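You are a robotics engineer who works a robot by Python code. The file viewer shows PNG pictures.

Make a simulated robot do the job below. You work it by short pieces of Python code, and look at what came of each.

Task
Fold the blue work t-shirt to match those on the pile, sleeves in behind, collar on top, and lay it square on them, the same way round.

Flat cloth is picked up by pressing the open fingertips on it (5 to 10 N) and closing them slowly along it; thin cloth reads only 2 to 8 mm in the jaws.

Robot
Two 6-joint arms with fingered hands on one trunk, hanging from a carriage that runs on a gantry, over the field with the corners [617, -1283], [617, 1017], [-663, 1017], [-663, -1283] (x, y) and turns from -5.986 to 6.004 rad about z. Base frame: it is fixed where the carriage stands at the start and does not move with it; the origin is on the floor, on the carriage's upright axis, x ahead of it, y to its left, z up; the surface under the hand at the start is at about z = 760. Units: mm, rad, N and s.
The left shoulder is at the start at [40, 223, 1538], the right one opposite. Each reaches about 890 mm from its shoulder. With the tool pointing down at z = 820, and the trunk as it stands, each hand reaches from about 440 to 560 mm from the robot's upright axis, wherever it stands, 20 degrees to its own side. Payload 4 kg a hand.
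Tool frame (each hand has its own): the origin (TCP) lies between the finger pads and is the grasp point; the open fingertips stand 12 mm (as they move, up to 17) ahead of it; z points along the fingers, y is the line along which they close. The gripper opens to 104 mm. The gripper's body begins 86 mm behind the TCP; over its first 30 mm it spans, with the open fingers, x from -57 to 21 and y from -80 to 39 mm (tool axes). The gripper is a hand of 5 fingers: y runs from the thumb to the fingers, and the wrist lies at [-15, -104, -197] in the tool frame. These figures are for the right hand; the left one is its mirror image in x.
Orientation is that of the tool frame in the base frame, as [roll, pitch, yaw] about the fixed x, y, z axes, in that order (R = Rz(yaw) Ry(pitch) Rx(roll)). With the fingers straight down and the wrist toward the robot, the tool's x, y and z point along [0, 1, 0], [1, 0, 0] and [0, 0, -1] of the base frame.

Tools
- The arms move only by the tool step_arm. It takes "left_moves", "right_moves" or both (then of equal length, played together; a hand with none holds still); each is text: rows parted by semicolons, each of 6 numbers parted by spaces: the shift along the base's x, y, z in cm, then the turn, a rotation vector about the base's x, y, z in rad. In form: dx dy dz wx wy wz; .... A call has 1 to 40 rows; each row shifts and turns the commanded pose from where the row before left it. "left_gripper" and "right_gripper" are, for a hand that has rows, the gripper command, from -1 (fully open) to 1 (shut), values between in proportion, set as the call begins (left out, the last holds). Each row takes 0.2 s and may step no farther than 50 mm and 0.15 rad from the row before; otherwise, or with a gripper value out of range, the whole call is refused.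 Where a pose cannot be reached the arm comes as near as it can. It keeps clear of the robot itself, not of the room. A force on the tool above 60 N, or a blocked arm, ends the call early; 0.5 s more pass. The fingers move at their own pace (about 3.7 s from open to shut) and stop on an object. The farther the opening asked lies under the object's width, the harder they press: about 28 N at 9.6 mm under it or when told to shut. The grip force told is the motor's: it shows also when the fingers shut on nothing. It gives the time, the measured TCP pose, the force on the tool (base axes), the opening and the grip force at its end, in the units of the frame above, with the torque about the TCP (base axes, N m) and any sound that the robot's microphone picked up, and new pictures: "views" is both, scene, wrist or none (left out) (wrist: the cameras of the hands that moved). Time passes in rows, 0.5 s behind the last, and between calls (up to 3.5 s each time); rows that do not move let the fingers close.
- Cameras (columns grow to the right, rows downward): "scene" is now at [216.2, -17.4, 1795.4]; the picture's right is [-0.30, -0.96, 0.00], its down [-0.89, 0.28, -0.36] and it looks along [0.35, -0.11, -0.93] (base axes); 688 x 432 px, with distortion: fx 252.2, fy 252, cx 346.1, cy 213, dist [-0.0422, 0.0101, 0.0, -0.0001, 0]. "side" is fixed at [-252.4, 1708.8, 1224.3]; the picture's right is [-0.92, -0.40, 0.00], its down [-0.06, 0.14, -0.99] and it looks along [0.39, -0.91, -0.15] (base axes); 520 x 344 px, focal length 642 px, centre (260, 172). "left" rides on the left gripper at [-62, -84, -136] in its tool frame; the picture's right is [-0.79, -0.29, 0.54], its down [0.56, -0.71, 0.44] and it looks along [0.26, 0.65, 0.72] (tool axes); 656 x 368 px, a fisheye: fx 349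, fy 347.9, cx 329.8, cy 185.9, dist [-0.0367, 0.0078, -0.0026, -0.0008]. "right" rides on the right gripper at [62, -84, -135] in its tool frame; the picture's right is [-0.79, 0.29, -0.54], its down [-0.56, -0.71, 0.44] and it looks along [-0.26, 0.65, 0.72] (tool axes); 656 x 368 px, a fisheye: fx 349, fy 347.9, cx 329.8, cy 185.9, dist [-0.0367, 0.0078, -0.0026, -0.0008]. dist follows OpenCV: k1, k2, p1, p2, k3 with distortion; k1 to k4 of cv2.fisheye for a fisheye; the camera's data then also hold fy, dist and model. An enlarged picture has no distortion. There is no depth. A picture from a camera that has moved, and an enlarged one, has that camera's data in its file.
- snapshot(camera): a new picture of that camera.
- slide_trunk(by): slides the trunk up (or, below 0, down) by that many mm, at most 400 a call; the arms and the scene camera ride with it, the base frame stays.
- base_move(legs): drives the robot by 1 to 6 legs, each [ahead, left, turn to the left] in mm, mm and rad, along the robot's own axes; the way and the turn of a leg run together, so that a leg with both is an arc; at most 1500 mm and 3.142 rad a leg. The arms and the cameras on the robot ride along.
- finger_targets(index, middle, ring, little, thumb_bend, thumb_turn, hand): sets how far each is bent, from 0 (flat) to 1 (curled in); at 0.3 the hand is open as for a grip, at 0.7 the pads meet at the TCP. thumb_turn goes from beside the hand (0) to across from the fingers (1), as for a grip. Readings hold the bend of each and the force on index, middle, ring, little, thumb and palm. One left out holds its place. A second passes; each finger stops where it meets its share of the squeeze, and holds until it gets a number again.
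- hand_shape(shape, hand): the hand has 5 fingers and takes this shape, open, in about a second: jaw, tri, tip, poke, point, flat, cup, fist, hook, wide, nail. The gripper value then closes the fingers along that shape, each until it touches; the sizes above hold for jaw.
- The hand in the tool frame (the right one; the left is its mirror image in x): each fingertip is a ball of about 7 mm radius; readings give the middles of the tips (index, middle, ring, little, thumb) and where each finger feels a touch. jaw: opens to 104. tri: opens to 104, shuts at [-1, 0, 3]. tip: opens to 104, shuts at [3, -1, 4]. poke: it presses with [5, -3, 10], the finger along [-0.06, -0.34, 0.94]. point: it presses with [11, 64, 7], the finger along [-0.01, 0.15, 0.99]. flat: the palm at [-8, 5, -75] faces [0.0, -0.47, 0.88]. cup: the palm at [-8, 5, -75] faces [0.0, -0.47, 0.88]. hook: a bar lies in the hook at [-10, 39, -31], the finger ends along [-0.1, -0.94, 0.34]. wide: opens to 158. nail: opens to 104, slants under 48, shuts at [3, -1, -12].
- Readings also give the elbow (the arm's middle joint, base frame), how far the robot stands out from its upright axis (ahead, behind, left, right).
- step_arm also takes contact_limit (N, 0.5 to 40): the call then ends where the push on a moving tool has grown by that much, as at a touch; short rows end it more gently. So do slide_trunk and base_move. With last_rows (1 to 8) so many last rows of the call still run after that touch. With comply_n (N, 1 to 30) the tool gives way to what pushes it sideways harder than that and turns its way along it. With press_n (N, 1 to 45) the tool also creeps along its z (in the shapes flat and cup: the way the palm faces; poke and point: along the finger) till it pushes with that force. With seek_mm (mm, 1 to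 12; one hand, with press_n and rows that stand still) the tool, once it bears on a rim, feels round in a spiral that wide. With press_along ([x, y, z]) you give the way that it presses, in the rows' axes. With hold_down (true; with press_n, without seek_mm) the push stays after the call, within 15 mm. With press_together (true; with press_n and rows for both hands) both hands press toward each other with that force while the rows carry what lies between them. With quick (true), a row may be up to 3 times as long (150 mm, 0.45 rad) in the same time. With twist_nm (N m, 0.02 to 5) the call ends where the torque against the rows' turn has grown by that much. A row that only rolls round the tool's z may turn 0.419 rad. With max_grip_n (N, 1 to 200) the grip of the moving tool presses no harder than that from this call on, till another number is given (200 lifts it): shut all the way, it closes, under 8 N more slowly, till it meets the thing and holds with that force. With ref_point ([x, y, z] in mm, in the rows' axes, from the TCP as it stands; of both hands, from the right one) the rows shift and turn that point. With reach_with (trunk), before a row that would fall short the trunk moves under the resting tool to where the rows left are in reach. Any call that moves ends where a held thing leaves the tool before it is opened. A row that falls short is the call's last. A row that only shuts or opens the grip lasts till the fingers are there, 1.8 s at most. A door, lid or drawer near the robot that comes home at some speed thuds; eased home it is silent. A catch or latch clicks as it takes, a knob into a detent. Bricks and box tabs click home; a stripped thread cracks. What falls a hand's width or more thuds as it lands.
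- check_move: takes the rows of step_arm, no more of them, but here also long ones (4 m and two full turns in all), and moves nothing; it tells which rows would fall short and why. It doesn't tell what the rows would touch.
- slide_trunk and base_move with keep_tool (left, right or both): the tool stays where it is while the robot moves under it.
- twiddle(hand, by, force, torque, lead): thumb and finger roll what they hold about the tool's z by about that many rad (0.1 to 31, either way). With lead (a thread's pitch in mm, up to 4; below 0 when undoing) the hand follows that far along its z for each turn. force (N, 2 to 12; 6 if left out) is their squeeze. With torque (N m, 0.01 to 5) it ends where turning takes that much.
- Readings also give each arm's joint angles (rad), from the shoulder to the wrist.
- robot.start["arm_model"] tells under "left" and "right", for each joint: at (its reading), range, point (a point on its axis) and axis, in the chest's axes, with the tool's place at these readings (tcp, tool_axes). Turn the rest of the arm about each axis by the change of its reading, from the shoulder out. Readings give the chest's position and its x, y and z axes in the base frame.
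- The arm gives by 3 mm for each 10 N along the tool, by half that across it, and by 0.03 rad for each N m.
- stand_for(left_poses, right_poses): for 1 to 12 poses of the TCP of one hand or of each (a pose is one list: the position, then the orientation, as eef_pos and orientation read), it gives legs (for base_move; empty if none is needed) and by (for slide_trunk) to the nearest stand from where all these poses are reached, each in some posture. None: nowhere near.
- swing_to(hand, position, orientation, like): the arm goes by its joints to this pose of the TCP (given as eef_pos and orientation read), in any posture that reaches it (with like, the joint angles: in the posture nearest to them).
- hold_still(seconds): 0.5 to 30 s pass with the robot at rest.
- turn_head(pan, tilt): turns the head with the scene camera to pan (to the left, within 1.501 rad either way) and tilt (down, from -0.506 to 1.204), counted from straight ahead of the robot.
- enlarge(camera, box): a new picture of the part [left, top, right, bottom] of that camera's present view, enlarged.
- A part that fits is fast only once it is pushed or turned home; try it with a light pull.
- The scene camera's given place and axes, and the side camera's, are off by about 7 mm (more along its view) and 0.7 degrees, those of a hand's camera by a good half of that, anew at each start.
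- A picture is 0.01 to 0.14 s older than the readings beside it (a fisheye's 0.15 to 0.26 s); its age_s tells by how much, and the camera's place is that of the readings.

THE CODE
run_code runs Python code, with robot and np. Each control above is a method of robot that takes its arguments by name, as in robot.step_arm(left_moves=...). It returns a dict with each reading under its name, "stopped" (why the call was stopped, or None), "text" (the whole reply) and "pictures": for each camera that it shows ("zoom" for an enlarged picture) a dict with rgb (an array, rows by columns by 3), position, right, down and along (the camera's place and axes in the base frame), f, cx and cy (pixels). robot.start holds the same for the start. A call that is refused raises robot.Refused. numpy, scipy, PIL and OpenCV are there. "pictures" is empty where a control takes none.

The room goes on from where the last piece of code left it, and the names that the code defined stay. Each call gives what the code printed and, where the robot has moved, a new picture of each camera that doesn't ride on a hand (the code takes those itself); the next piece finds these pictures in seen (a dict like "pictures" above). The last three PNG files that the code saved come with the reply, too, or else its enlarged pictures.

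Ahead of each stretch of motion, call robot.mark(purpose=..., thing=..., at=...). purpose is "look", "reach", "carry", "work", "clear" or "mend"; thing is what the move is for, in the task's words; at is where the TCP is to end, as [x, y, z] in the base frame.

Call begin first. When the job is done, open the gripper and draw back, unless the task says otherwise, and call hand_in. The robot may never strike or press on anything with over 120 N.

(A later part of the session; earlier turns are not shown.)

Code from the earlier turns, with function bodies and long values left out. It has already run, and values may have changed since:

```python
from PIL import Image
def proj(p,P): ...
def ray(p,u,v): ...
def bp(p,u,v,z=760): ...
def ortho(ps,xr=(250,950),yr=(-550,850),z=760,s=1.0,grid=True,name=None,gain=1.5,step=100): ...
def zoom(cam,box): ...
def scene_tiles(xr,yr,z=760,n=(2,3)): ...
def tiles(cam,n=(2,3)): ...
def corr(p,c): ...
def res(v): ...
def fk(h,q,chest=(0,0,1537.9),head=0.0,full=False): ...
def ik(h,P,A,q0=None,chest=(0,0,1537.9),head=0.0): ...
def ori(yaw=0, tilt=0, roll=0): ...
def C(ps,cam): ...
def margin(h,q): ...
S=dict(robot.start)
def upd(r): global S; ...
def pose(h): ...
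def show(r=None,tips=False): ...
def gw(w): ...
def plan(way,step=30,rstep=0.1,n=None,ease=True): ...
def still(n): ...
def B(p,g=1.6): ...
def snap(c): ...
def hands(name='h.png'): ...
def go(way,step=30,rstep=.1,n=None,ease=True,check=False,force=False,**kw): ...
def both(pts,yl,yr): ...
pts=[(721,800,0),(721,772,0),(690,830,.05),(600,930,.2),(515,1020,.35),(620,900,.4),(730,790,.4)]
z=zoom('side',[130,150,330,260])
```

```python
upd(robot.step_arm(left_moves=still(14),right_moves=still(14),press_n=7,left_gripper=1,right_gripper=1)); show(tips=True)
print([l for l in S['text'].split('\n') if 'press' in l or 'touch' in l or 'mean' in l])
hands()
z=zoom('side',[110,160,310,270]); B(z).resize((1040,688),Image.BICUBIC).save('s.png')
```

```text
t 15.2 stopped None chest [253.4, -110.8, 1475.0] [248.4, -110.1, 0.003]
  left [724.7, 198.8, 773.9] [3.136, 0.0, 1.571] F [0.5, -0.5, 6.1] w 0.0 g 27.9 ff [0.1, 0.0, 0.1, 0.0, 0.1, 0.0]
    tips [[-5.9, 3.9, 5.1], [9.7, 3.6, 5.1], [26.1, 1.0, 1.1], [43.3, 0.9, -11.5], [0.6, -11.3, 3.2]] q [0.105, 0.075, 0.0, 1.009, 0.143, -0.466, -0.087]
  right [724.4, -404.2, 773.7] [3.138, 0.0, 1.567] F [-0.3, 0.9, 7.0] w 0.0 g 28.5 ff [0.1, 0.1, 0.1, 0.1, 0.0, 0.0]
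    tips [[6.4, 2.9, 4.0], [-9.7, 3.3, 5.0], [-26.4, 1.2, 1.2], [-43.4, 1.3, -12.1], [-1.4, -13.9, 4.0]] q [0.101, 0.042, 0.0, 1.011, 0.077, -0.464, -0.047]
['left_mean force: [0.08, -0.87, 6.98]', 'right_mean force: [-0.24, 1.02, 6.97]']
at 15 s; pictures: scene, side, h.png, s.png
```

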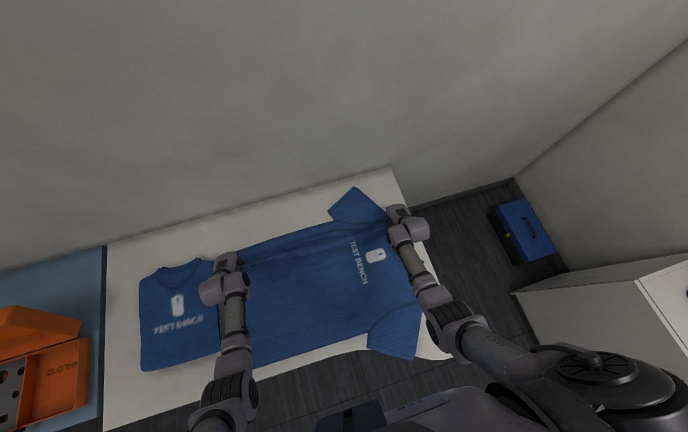

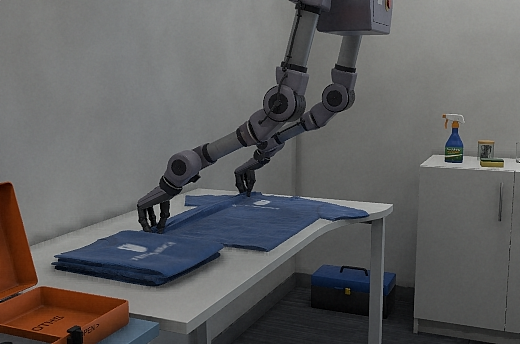

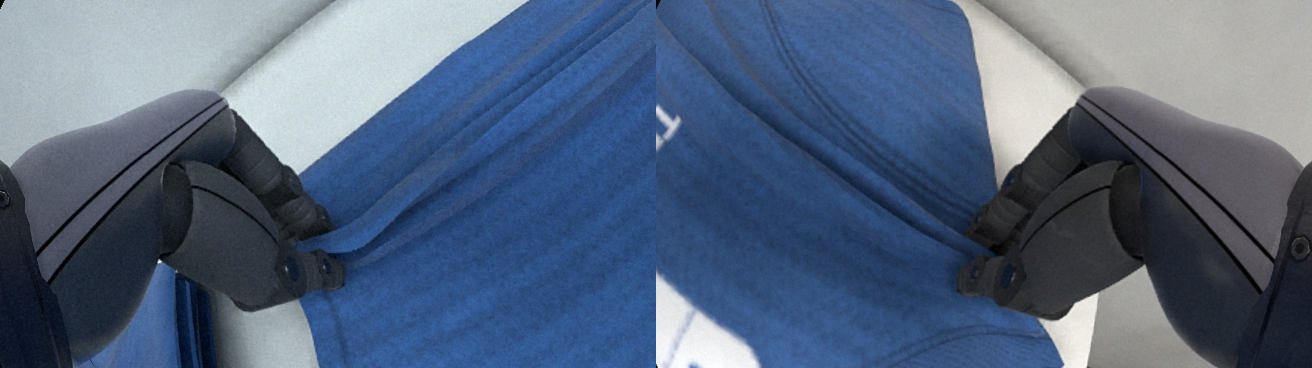

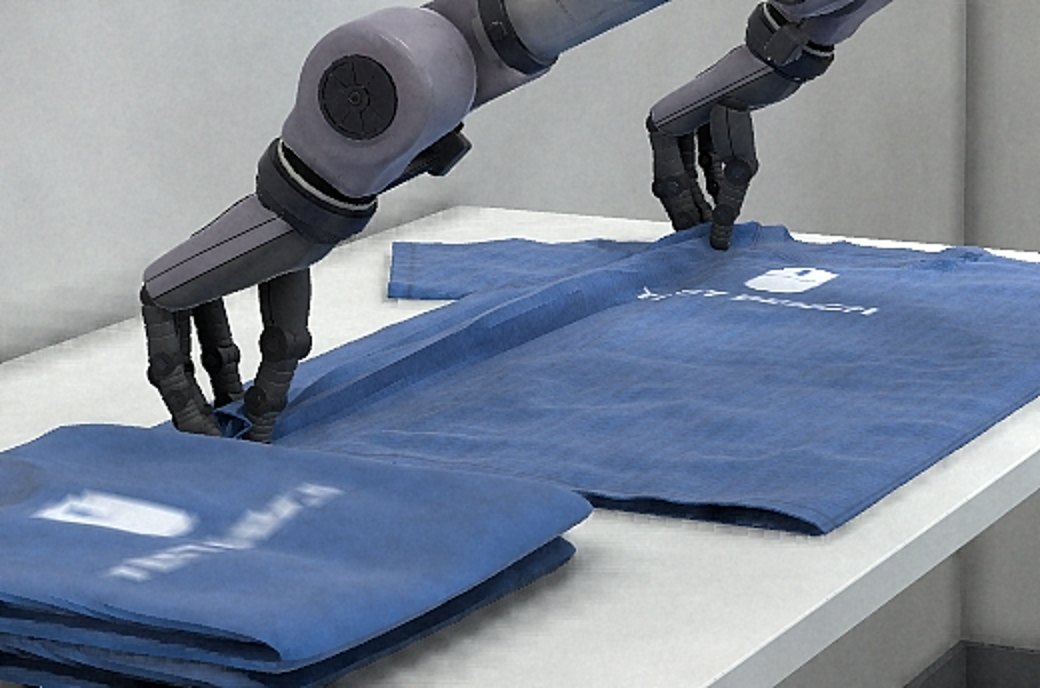

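```python
robot.mark(purpose='work',thing='fold the far side and sleeve of the blue work t-shirt in behind',at=[640,202,890])
go({'left':[((712,200,810),ori(0,.02)),((640,202,890),ori(0,.14))],'right':[((712,-405,810),ori(0,.02)),((640,-407,890),ori(0,.14))]},step=22); show(tips=True)
hands()
z=zoom('side',[130,140,350,270]); B(z).resize((1300,860),Image.BICUBIC).save('s.png')
```

```text
t 17.5 stopped None chest [253.0, -110.7, 1475.0] [248.4, -110.1, 0.003]
  left [637.0, 202.2, 886.7] [-2.995, -0.003, 1.567] F [0.0, -1.5, -0.1] w 0.0 g 28.0 ff [0.1, 0.1, 0.1, 0.0, 0.1, 0.0]
    tips [[-5.9, 3.9, 5.1], [9.7, 3.6, 5.1], [26.1, 1.0, 1.1], [43.3, 0.9, -11.5], [0.6, -11.3, 3.2]] q [-0.208, 0.134, 0.0, 1.751, 0.115, -1.044, 0.024]
  right [636.5, -407.8, 886.9] [-2.998, 0.004, 1.578] F [-0.4, 1.6, -0.1] w 0.0 g 28.4 ff [0.0, 0.1, 0.0, 0.0, 0.0, 0.0]
    tips [[5.9, 2.1, 4.0], [-9.7, 3.3, 5.0], [-26.2, 1.3, 1.2], [-43.4, 1.3, -12.1], [-1.4, -13.9, 4.0]] q [-0.206, 0.082, 0.0, 1.758, 0.073, -1.047, 0.007]
at 18 s; pictures: scene, side, h.png, s.png
```

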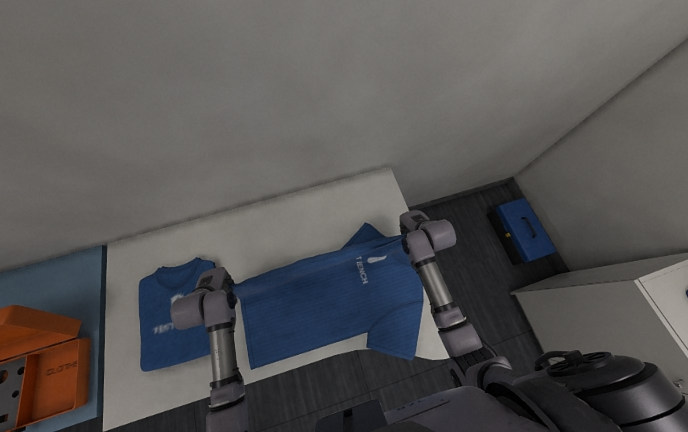

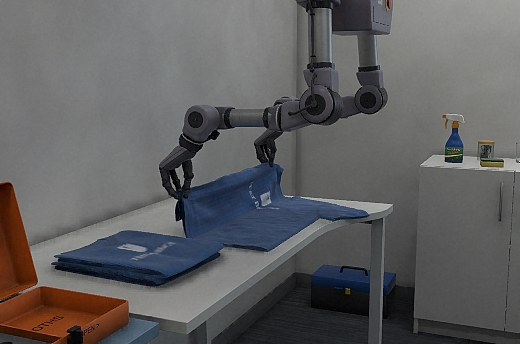

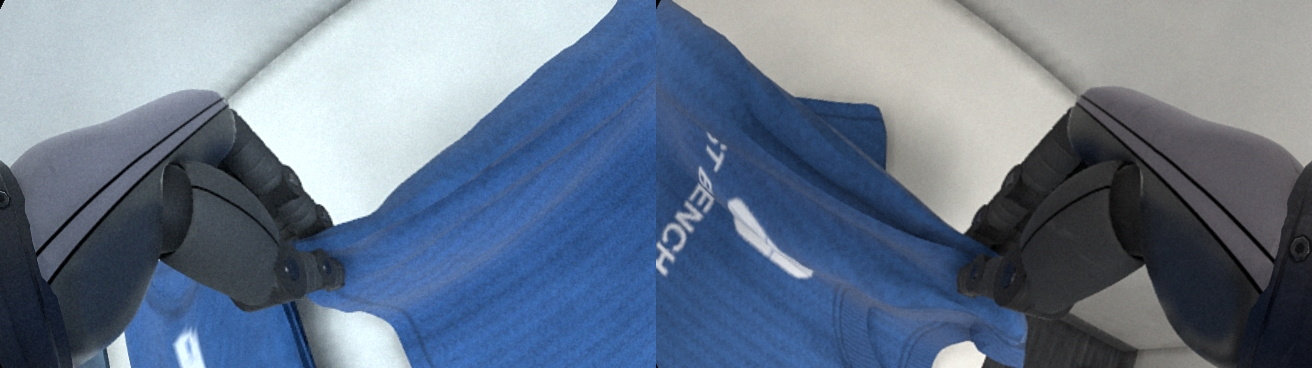

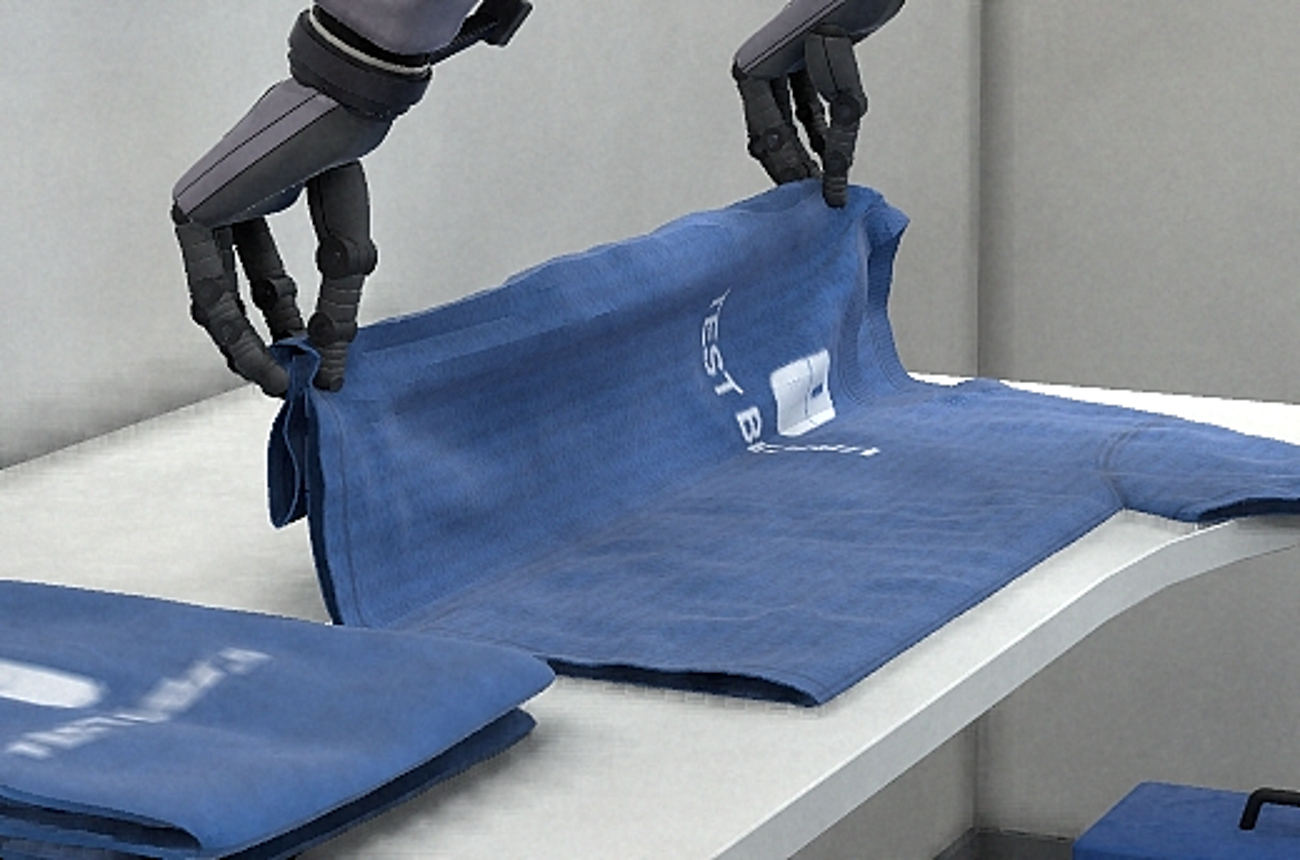

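```python
robot.mark(purpose='work',thing='fold the far side and sleeve of the blue work t-shirt in behind',at=[535,203,995])
go({'left':[((535,203,997),ori(0,.33))],'right':[((535,-409,997),ori(0,.33))]},step=22); show(tips=True)
hands()
z=zoom('side',[150,115,370,260]); B(z).resize((1300,860),Image.BICUBIC).save('s.png')
z=zoom('scene',[220,220,460,390]); B(z).resize((1300,818),Image.BICUBIC).save('t.png')
```

```text
t 20.1 stopped None chest [253.0, -110.9, 1475.0] [248.4, -110.1, 0.003]
  left [534.7, 202.5, 996.1] [-2.813, 0.003, 1.574] F [0.3, -1.8, -0.4] w 0.0 g 28.0 ff [0.1, 0.0, 0.1, 0.0, 0.0, 0.1]
    tips [[-5.9, 3.9, 5.1], [9.7, 3.6, 5.1], [26.1, 1.0, 1.1], [43.3, 0.9, -11.5], [0.6, -11.3, 3.2]] q [-0.417, 0.274, 0.0, 2.278, 0.204, -1.525, 0.183]
  right [535.8, -409.2, 996.3] [-2.815, -0.003, 1.564] F [0.0, 1.6, -0.4] w 0.0 g 28.6 ff [0.1, 0.0, 0.0, 0.0, 0.0, 0.0]
    tips [[5.9, 2.1, 4.0], [-9.7, 3.3, 5.0], [-25.9, 1.2, 1.3], [-43.4, 1.3, -12.1], [-1.4, -13.9, 4.0]] q [-0.389, 0.171, 0.0, 2.276, 0.131, -1.56, 0.115]
at 21 s; pictures: scene, side, h.png, s.png, t.png
```

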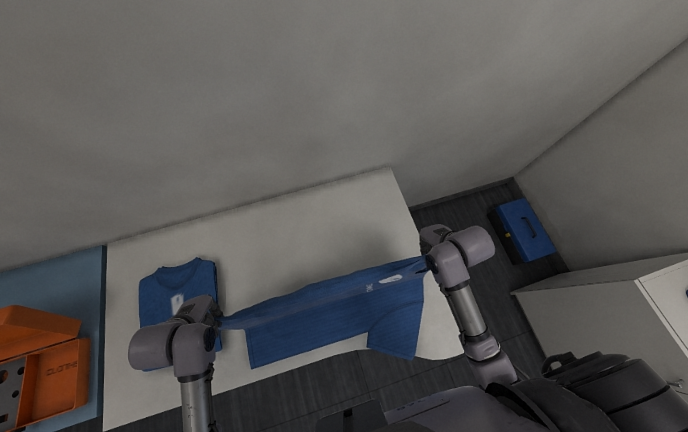

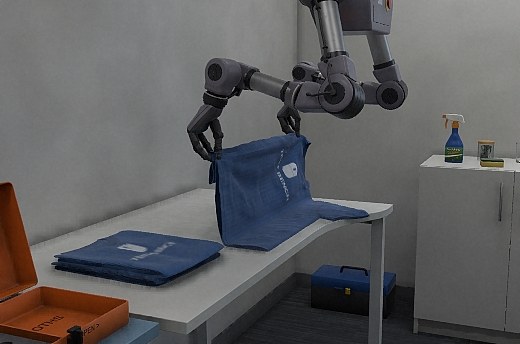

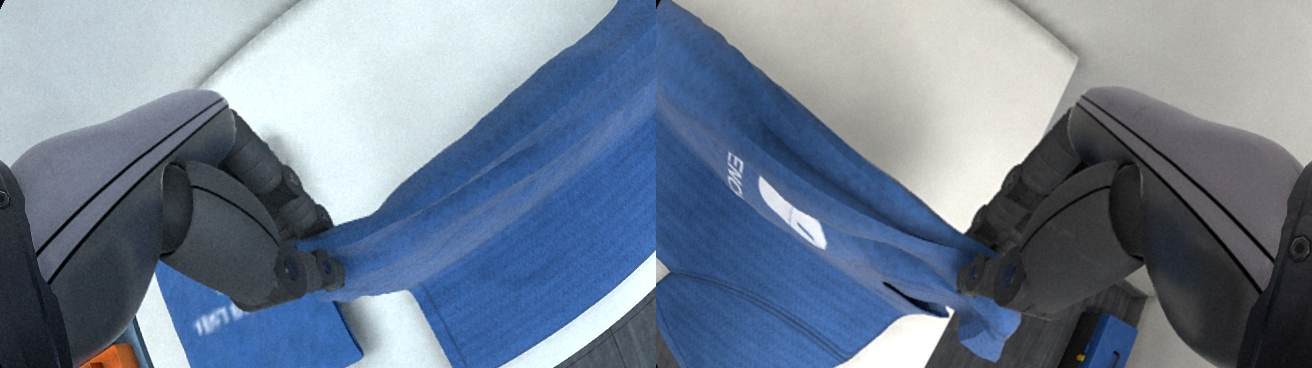

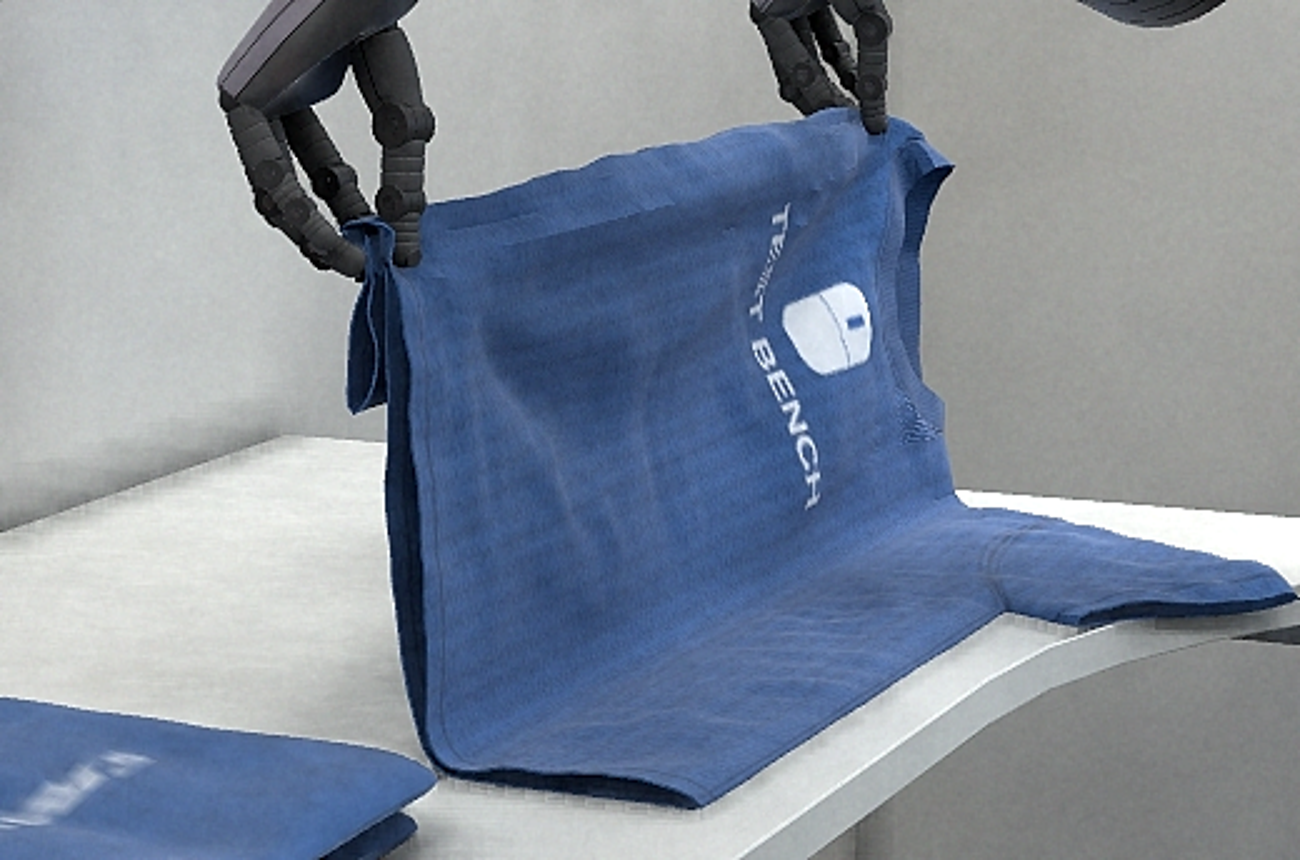

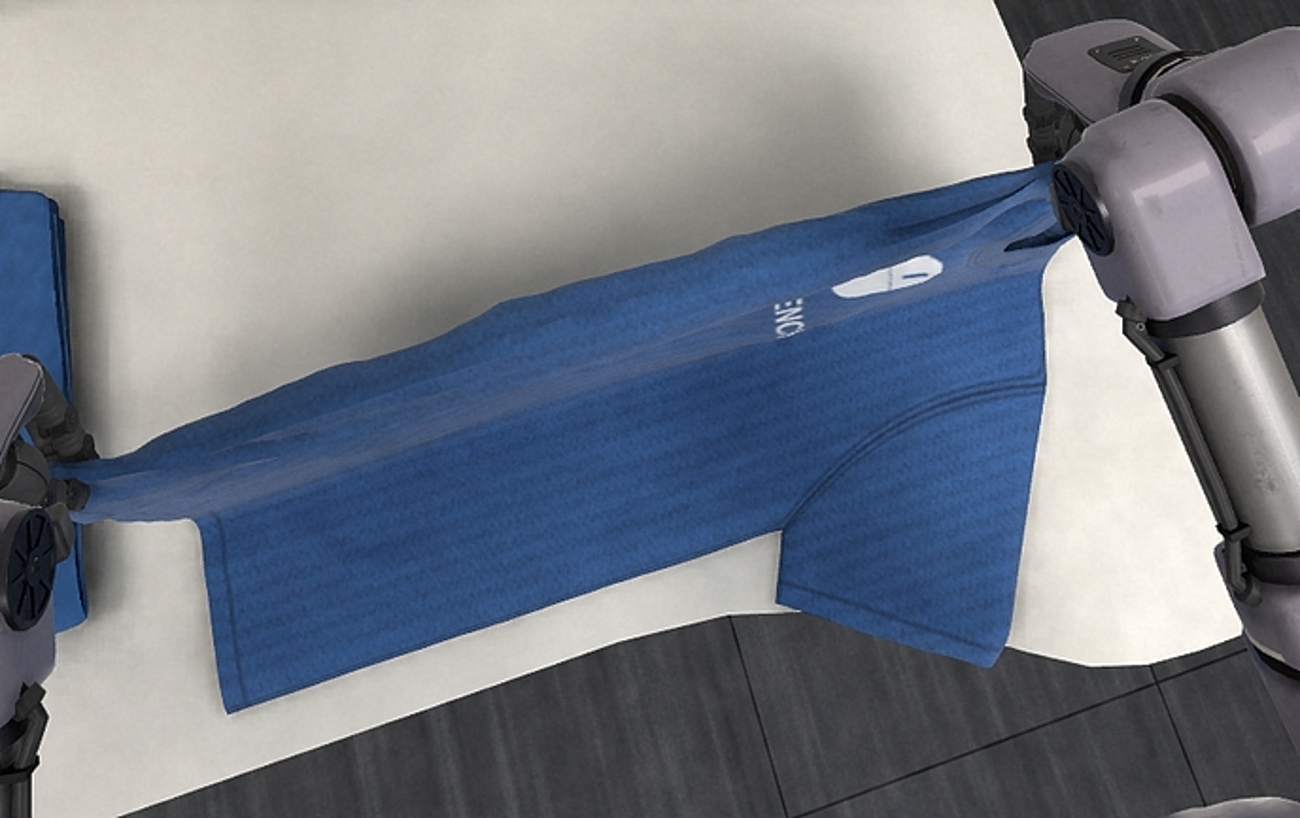

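```python
pts=[(510,1008,.35),(538,975,.36),(612,882,.4),(660,832,.42)]
go(both(pts+[(700,797,.45),(757,786,.45)],203,-409),step=25,check=True)
robot.mark(purpose='work',thing='fold the far side and sleeve of the blue work t-shirt in behind',at=[757,203,786])
go(both(pts,203,-409),step=20); show(tips=True)
hands()
z=zoom('side',[130,140,350,270]); B(z).resize((1300,860),Image.BICUBIC).save('s.png')
z=zoom('scene',[220,190,460,380]); B(z).resize((1300,818),Image.BICUBIC).save('t.png')
```

```text
every row is in reach
left fingertips at the last pose, as now bent (base frame): [[758.0, 198.0, 781.0], [758.0, 214.0, 780.0], [757.0, 230.0, 785.0], [762.0, 247.0, 797.0], [745.0, 205.0, 789.0]]
right fingertips at the last pose, as now bent (base frame): [[756.0, -403.0, 782.0], [757.0, -419.0, 781.0], [757.0, -435.0, 785.0], [762.0, -452.0, 797.0], [742.0, -410.0, 789.0]]
t 24.6 stopped None chest [252.9, -110.8, 1475.0] [248.4, -110.1, 0.003]
  left [660.4, 203.3, 832.3] [-2.724, 0.0, 1.569] F [-0.1, -1.7, -0.2] w 0.0 g 28.3 ff [0.0, 0.1, 0.1, 0.0, 0.1, 0.0]
    tips [[-5.9, 3.9, 5.1], [9.7, 3.6, 5.1], [26.1, 1.0, 1.1], [43.3, 0.9, -11.5], [0.6, -11.3, 3.2]] q [0.068, 0.099, 0.0, 1.339, 0.108, -1.178, -0.024]
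  right [659.8, -408.7, 832.1] [-2.718, -0.002, 1.568] F [-0.3, 0.7, -0.3] w 0.0 g 28.3 ff [0.1, 0.0, 0.0, 0.0, 0.0, 0.0]
    tips [[5.9, 2.1, 4.0], [-9.5, 1.7, 5.0], [-25.9, 1.2, 1.3], [-43.4, 1.3, -12.1], [-1.4, -13.9, 4.0]] q [0.07, 0.061, 0.0, 1.34, 0.066, -1.187, -0.016]
at 25 s; pictures: scene, side, h.png, s.png, t.png
```

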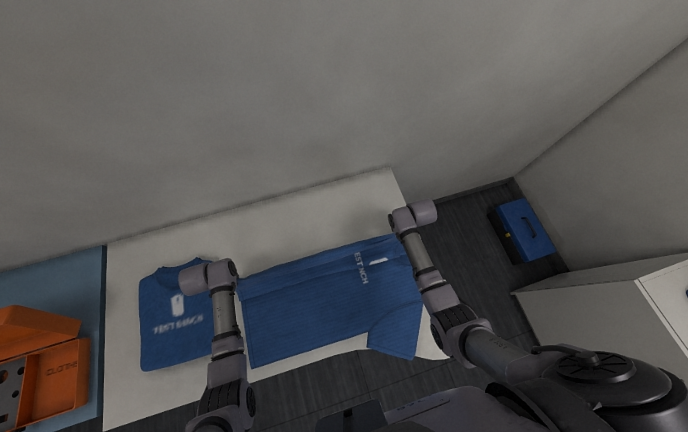

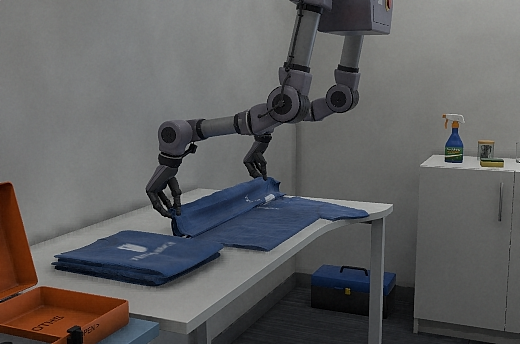

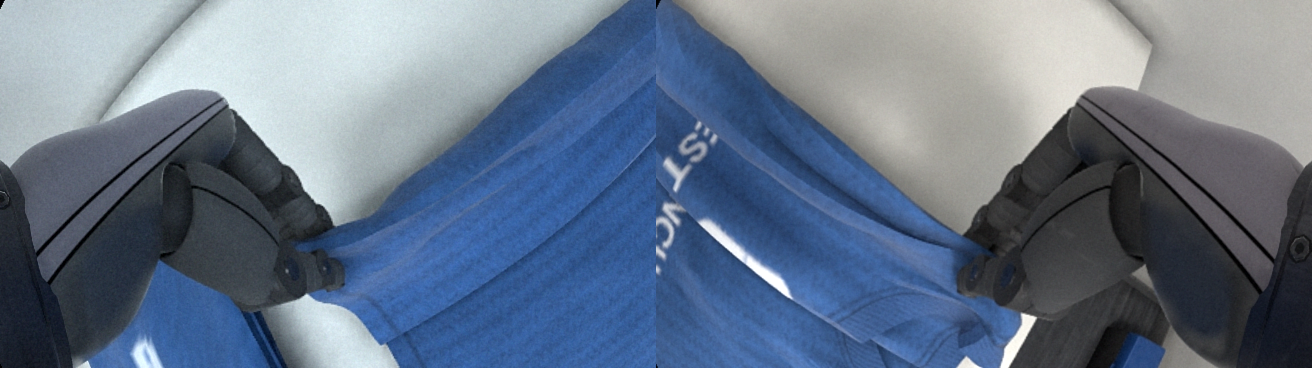

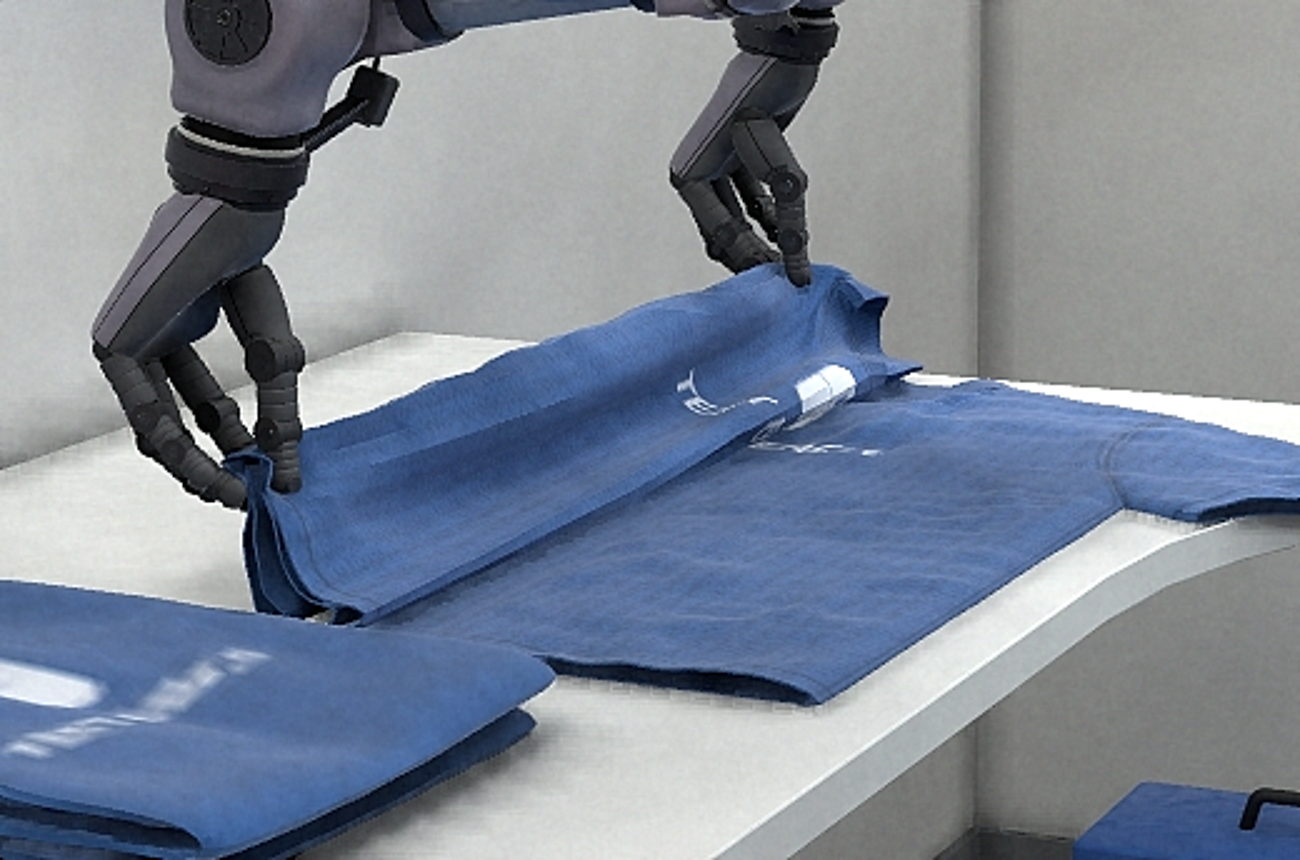

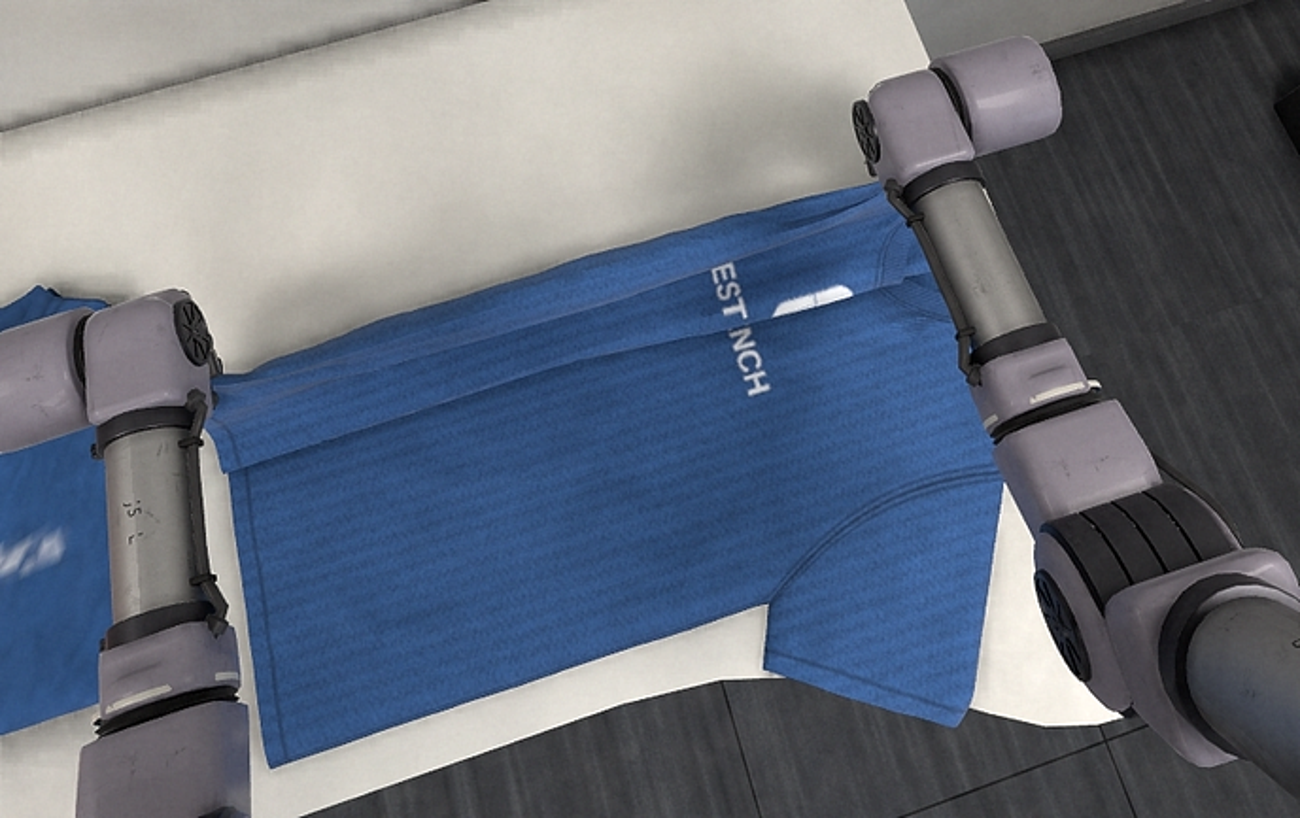

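```python
go(both([(703,799,.45),(760,786,.45)],203,-409),step=16); show(tips=True)
hands()
z=zoom('side',[110,150,330,280]); B(z).resize((1300,860),Image.BICUBIC).save('s.png')
ps=scene_tiles((250,950),(-520,320),n=(2,2))
ortho(C(ps,'scene'),xr=(220,950),yr=(-550,330),z=770,s=1.3,name='t.png',step=50)
```

```text
Traceback (most recent call last):
  File "code17", line 2, in <module>
    go(both([(703,799,.45),(760,786,.45)],203,-409),step=16); show(tips=True)
    ~~^^^^^^^^^^^^^^^^^^^^^^^^^^^^^^^^^^^^^^^^^^^^^^^^^^^^^^
  File "code10", line 6, in go
    if not t.startswith('every row is in reach') and not force: raise RuntimeError(t)
                                                                ^^^^^^^^^^^^^^^^^^^^^
RuntimeError: left hand would fall short: row 10 (row 10: the arm is stretched; short by 4.0 mm and 0.0 rad; the last pose is in reach with the trunk moved by -100.0 mm; with reach_with the robot looks for a place from which the rows are in reach)
left fingertips at the last pose, as now bent (base frame): [[761.0, 198.0, 781.0], [760.0, 214.0, 780.0], [759.0, 230.0, 785.0], [765.0, 247.0, 797.0], [748.0, 205.0, 788.0]]
right fingertips at the last pose, as now bent (base frame): [[759.0, -403.0, 782.0], [759.0, -419.0, 781.0], [760.0, -435.0, 785.0], [766.0, -452.0, 797.0], [745.0, -410.0, 789.0]]
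at 25 s; pictures: scene, side
```

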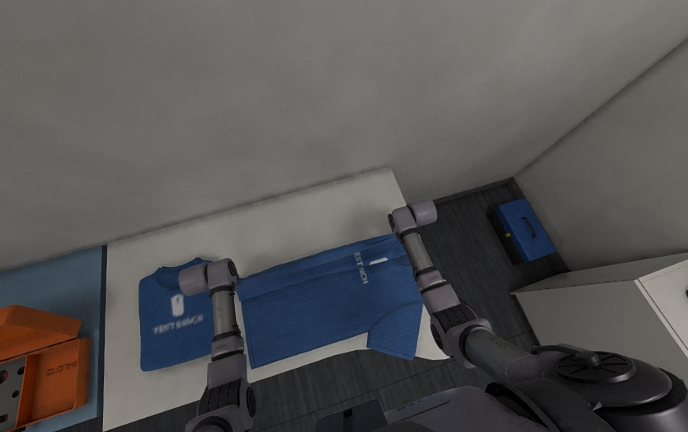

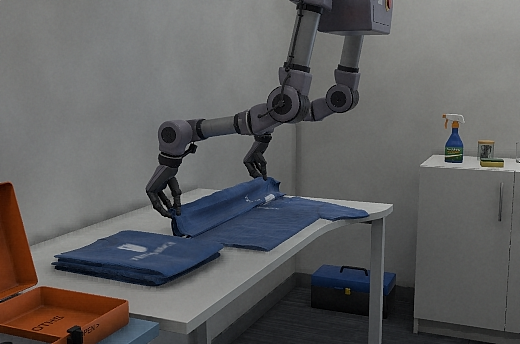

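```python
robot.mark(purpose='work',thing='fold the far side and sleeve of the blue work t-shirt in behind',at=[752,203,787])
go(both([(703,799,.42),(752,787,.42)],203,-409),step=16); show(tips=True)
hands()
z=zoom('side',[110,150,330,280]); B(z).resize((1300,860),Image.BICUBIC).save('s.png')
ps=scene_tiles((250,950),(-520,320),n=(2,2))
ortho(C(ps,'scene'),xr=(220,950),yr=(-550,330),z=770,s=1.3,name='t.png',step=50)
```

```text
t 27.2 stopped None chest [252.7, -110.8, 1475.0] [248.3, -110.1, 0.003]
  left [750.1, 203.2, 787.2] [-2.714, 0.0, 1.571] F [-0.1, -1.5, -0.1] w 0.0 g 28.4 ff [0.1, 0.0, 0.0, 0.0, 0.0, 0.0]
    tips [[-5.9, 3.9, 5.1], [9.7, 3.6, 5.1], [26.1, 1.0, 1.1], [43.3, 0.9, -11.5], [0.6, -11.3, 3.2]] q [0.525, 0.07, 0.0, 0.517, 0.091, -0.826, -0.082]
  right [751.2, -408.7, 786.9] [-2.723, 0.0, 1.576] F [-0.9, 0.8, 0.3] w 0.0 g 27.9 ff [0.0, 0.1, 0.0, 0.0, 0.0, 0.0]
    tips [[5.9, 2.1, 4.0], [-9.5, 1.7, 5.0], [-25.9, 1.2, 1.3], [-43.4, 1.3, -12.1], [-1.4, -13.9, 4.0]] q [0.506, 0.044, 0.0, 0.548, 0.058, -0.827, -0.058]
at 27 s; pictures: scene, side, h.png, s.png, t.png
```

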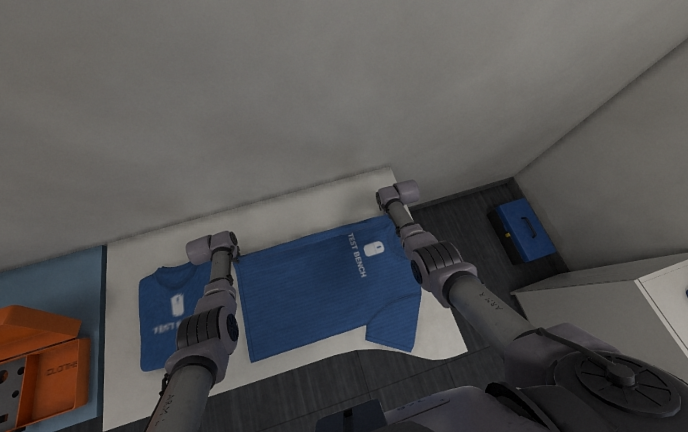

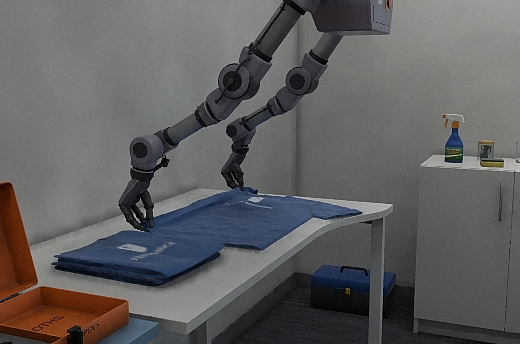

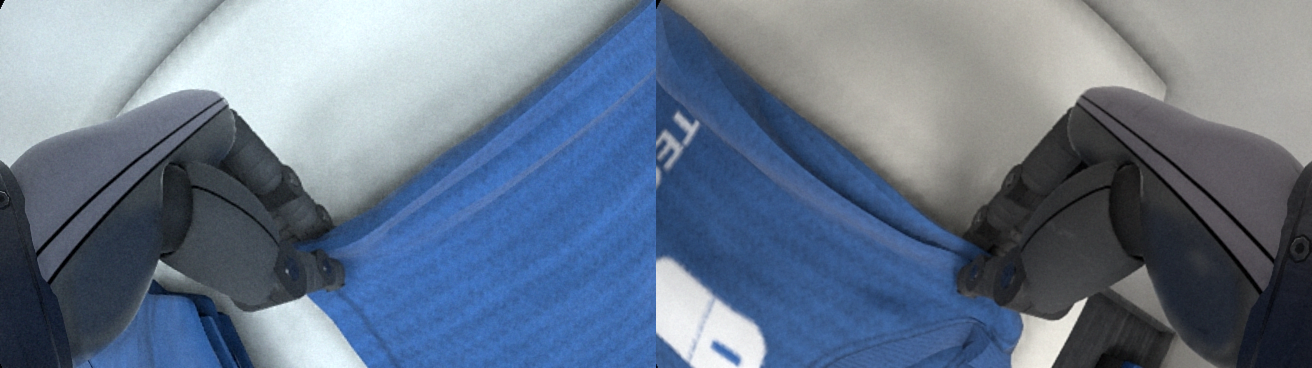

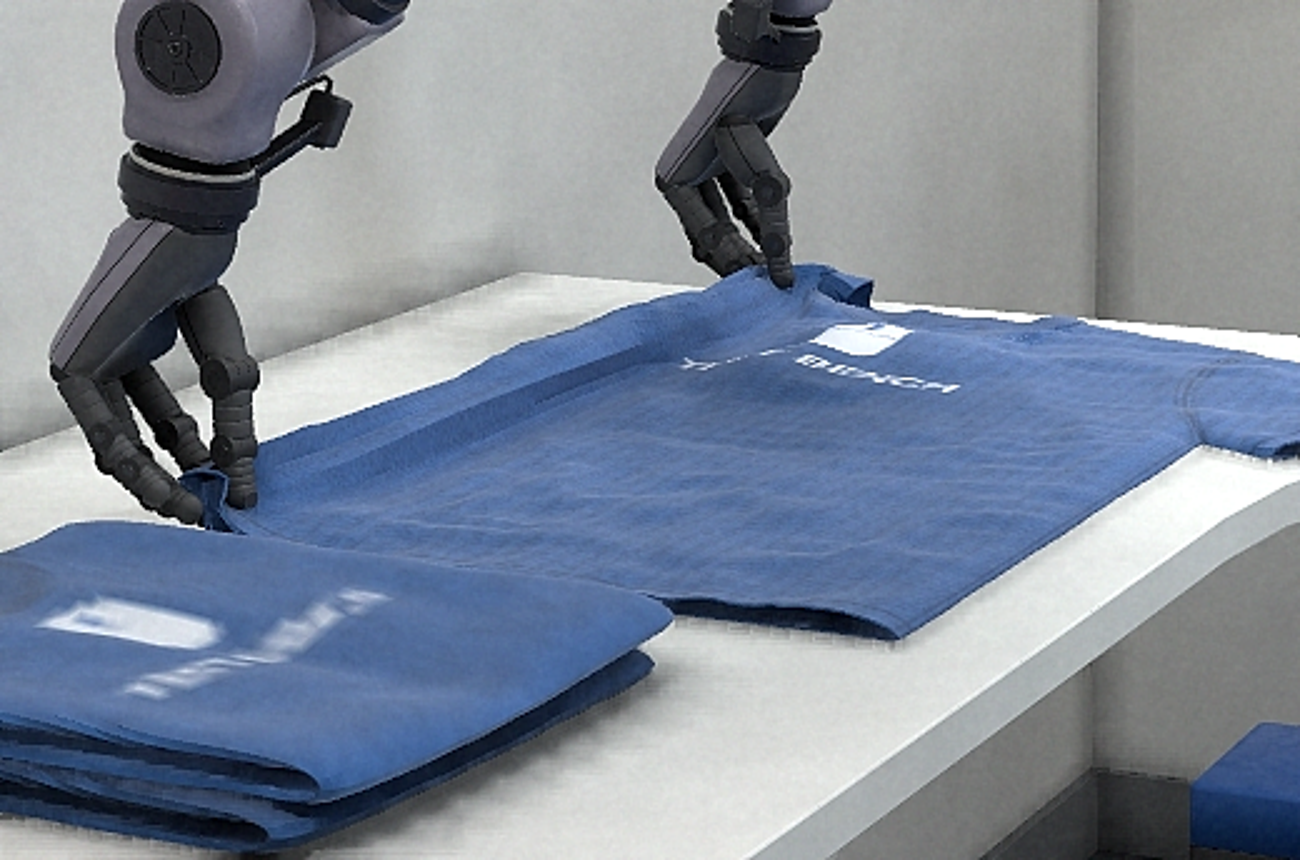

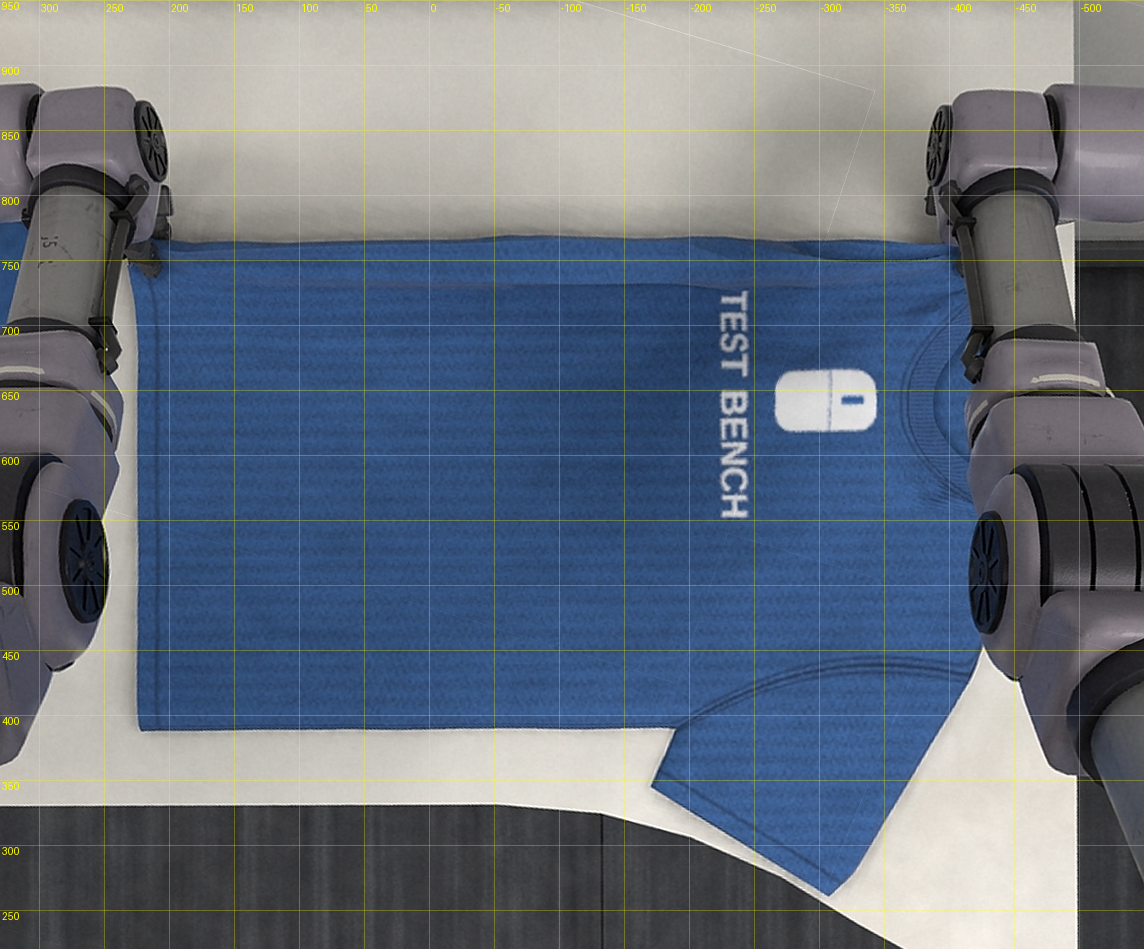

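```python
robot.mark(purpose='clear',thing='let go of the far fold of the blue work t-shirt',at=[745,200,830])
lm='0 -0.2 -0.1 0 0 0; 0 -0.1 0 0 0 0; 0 0 0 0 0 0; 0 0 0.1 0 0 0; 0.1 0 0.2 0 0 0; 0.1 0 0.3 0 0 0; 0.1 0 0.4 0 0 0; 0.1 0 0.6 0 0 0; 0 0 1.0 0 -0.01 0; 0 0 1.4 0 -0.02 0; -0.3 0 1.4 0 -0.03 0'
rm=lm.replace('0 -0.2 -0.1','0 0.2 -0.1',1).replace('0 -0.1 0 0 0 0','0 0.1 0 0 0 0',1)
print(robot.check_move(left_moves=lm,right_moves=rm)['text'][:80])
upd(robot.step_arm(left_moves=lm,right_moves=rm,left_gripper=gw(72),right_gripper=gw(72))); show(tips=True)
hands()
z=zoom('side',[110,150,330,280]); B(z).resize((1300,860),Image.BICUBIC).save('s.png')
ps=scene_tiles((250,950),(-520,320),n=(2,2))
ortho(C(ps,'scene'),xr=(220,950),yr=(-550,330),z=770,s=1.3,name='t.png',step=50)
```

```text
every row is in reach
left fingertips at the last pose, as now bent (base frame)
t 30.1 stopped None chest [253.0, -110.8, 1475.0] [248.4, -110.1, 0.003]
  left [751.7, 200.9, 840.7] [-2.777, -0.003, 1.573] F [-0.1, 0.0, 0.2] w 70.5 g 0.1 ff [0.0, 0.0, 0.1, 0.1, 0.0, 0.0]
    tips [[-8.9, 43.6, 3.9], [9.7, 42.2, 3.4], [30.2, 43.2, 0.5], [52.5, 43.2, -12.9], [0.1, -43.3, 2.2]] q [0.328, 0.077, 0.0, 1.021, 0.084, -1.068, -0.042]
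  right [752.7, -406.3, 840.7] [-2.785, 0.002, 1.578] F [-0.3, -0.4, 0.1] w 70.5 g 0.1 ff [0.0, 0.1, 0.0, 0.0, 0.1, 0.0]
    tips [[8.2, 43.3, 3.3], [-9.7, 42.6, 4.7], [-30.6, 42.7, -0.2], [-51.9, 42.7, -12.7], [0.1, -44.6, 3.4]] q [0.323, 0.045, 0.0, 1.03, 0.052, -1.065, -0.035]
at 30 s; pictures: scene, side, h.png, s.png, t.png
```

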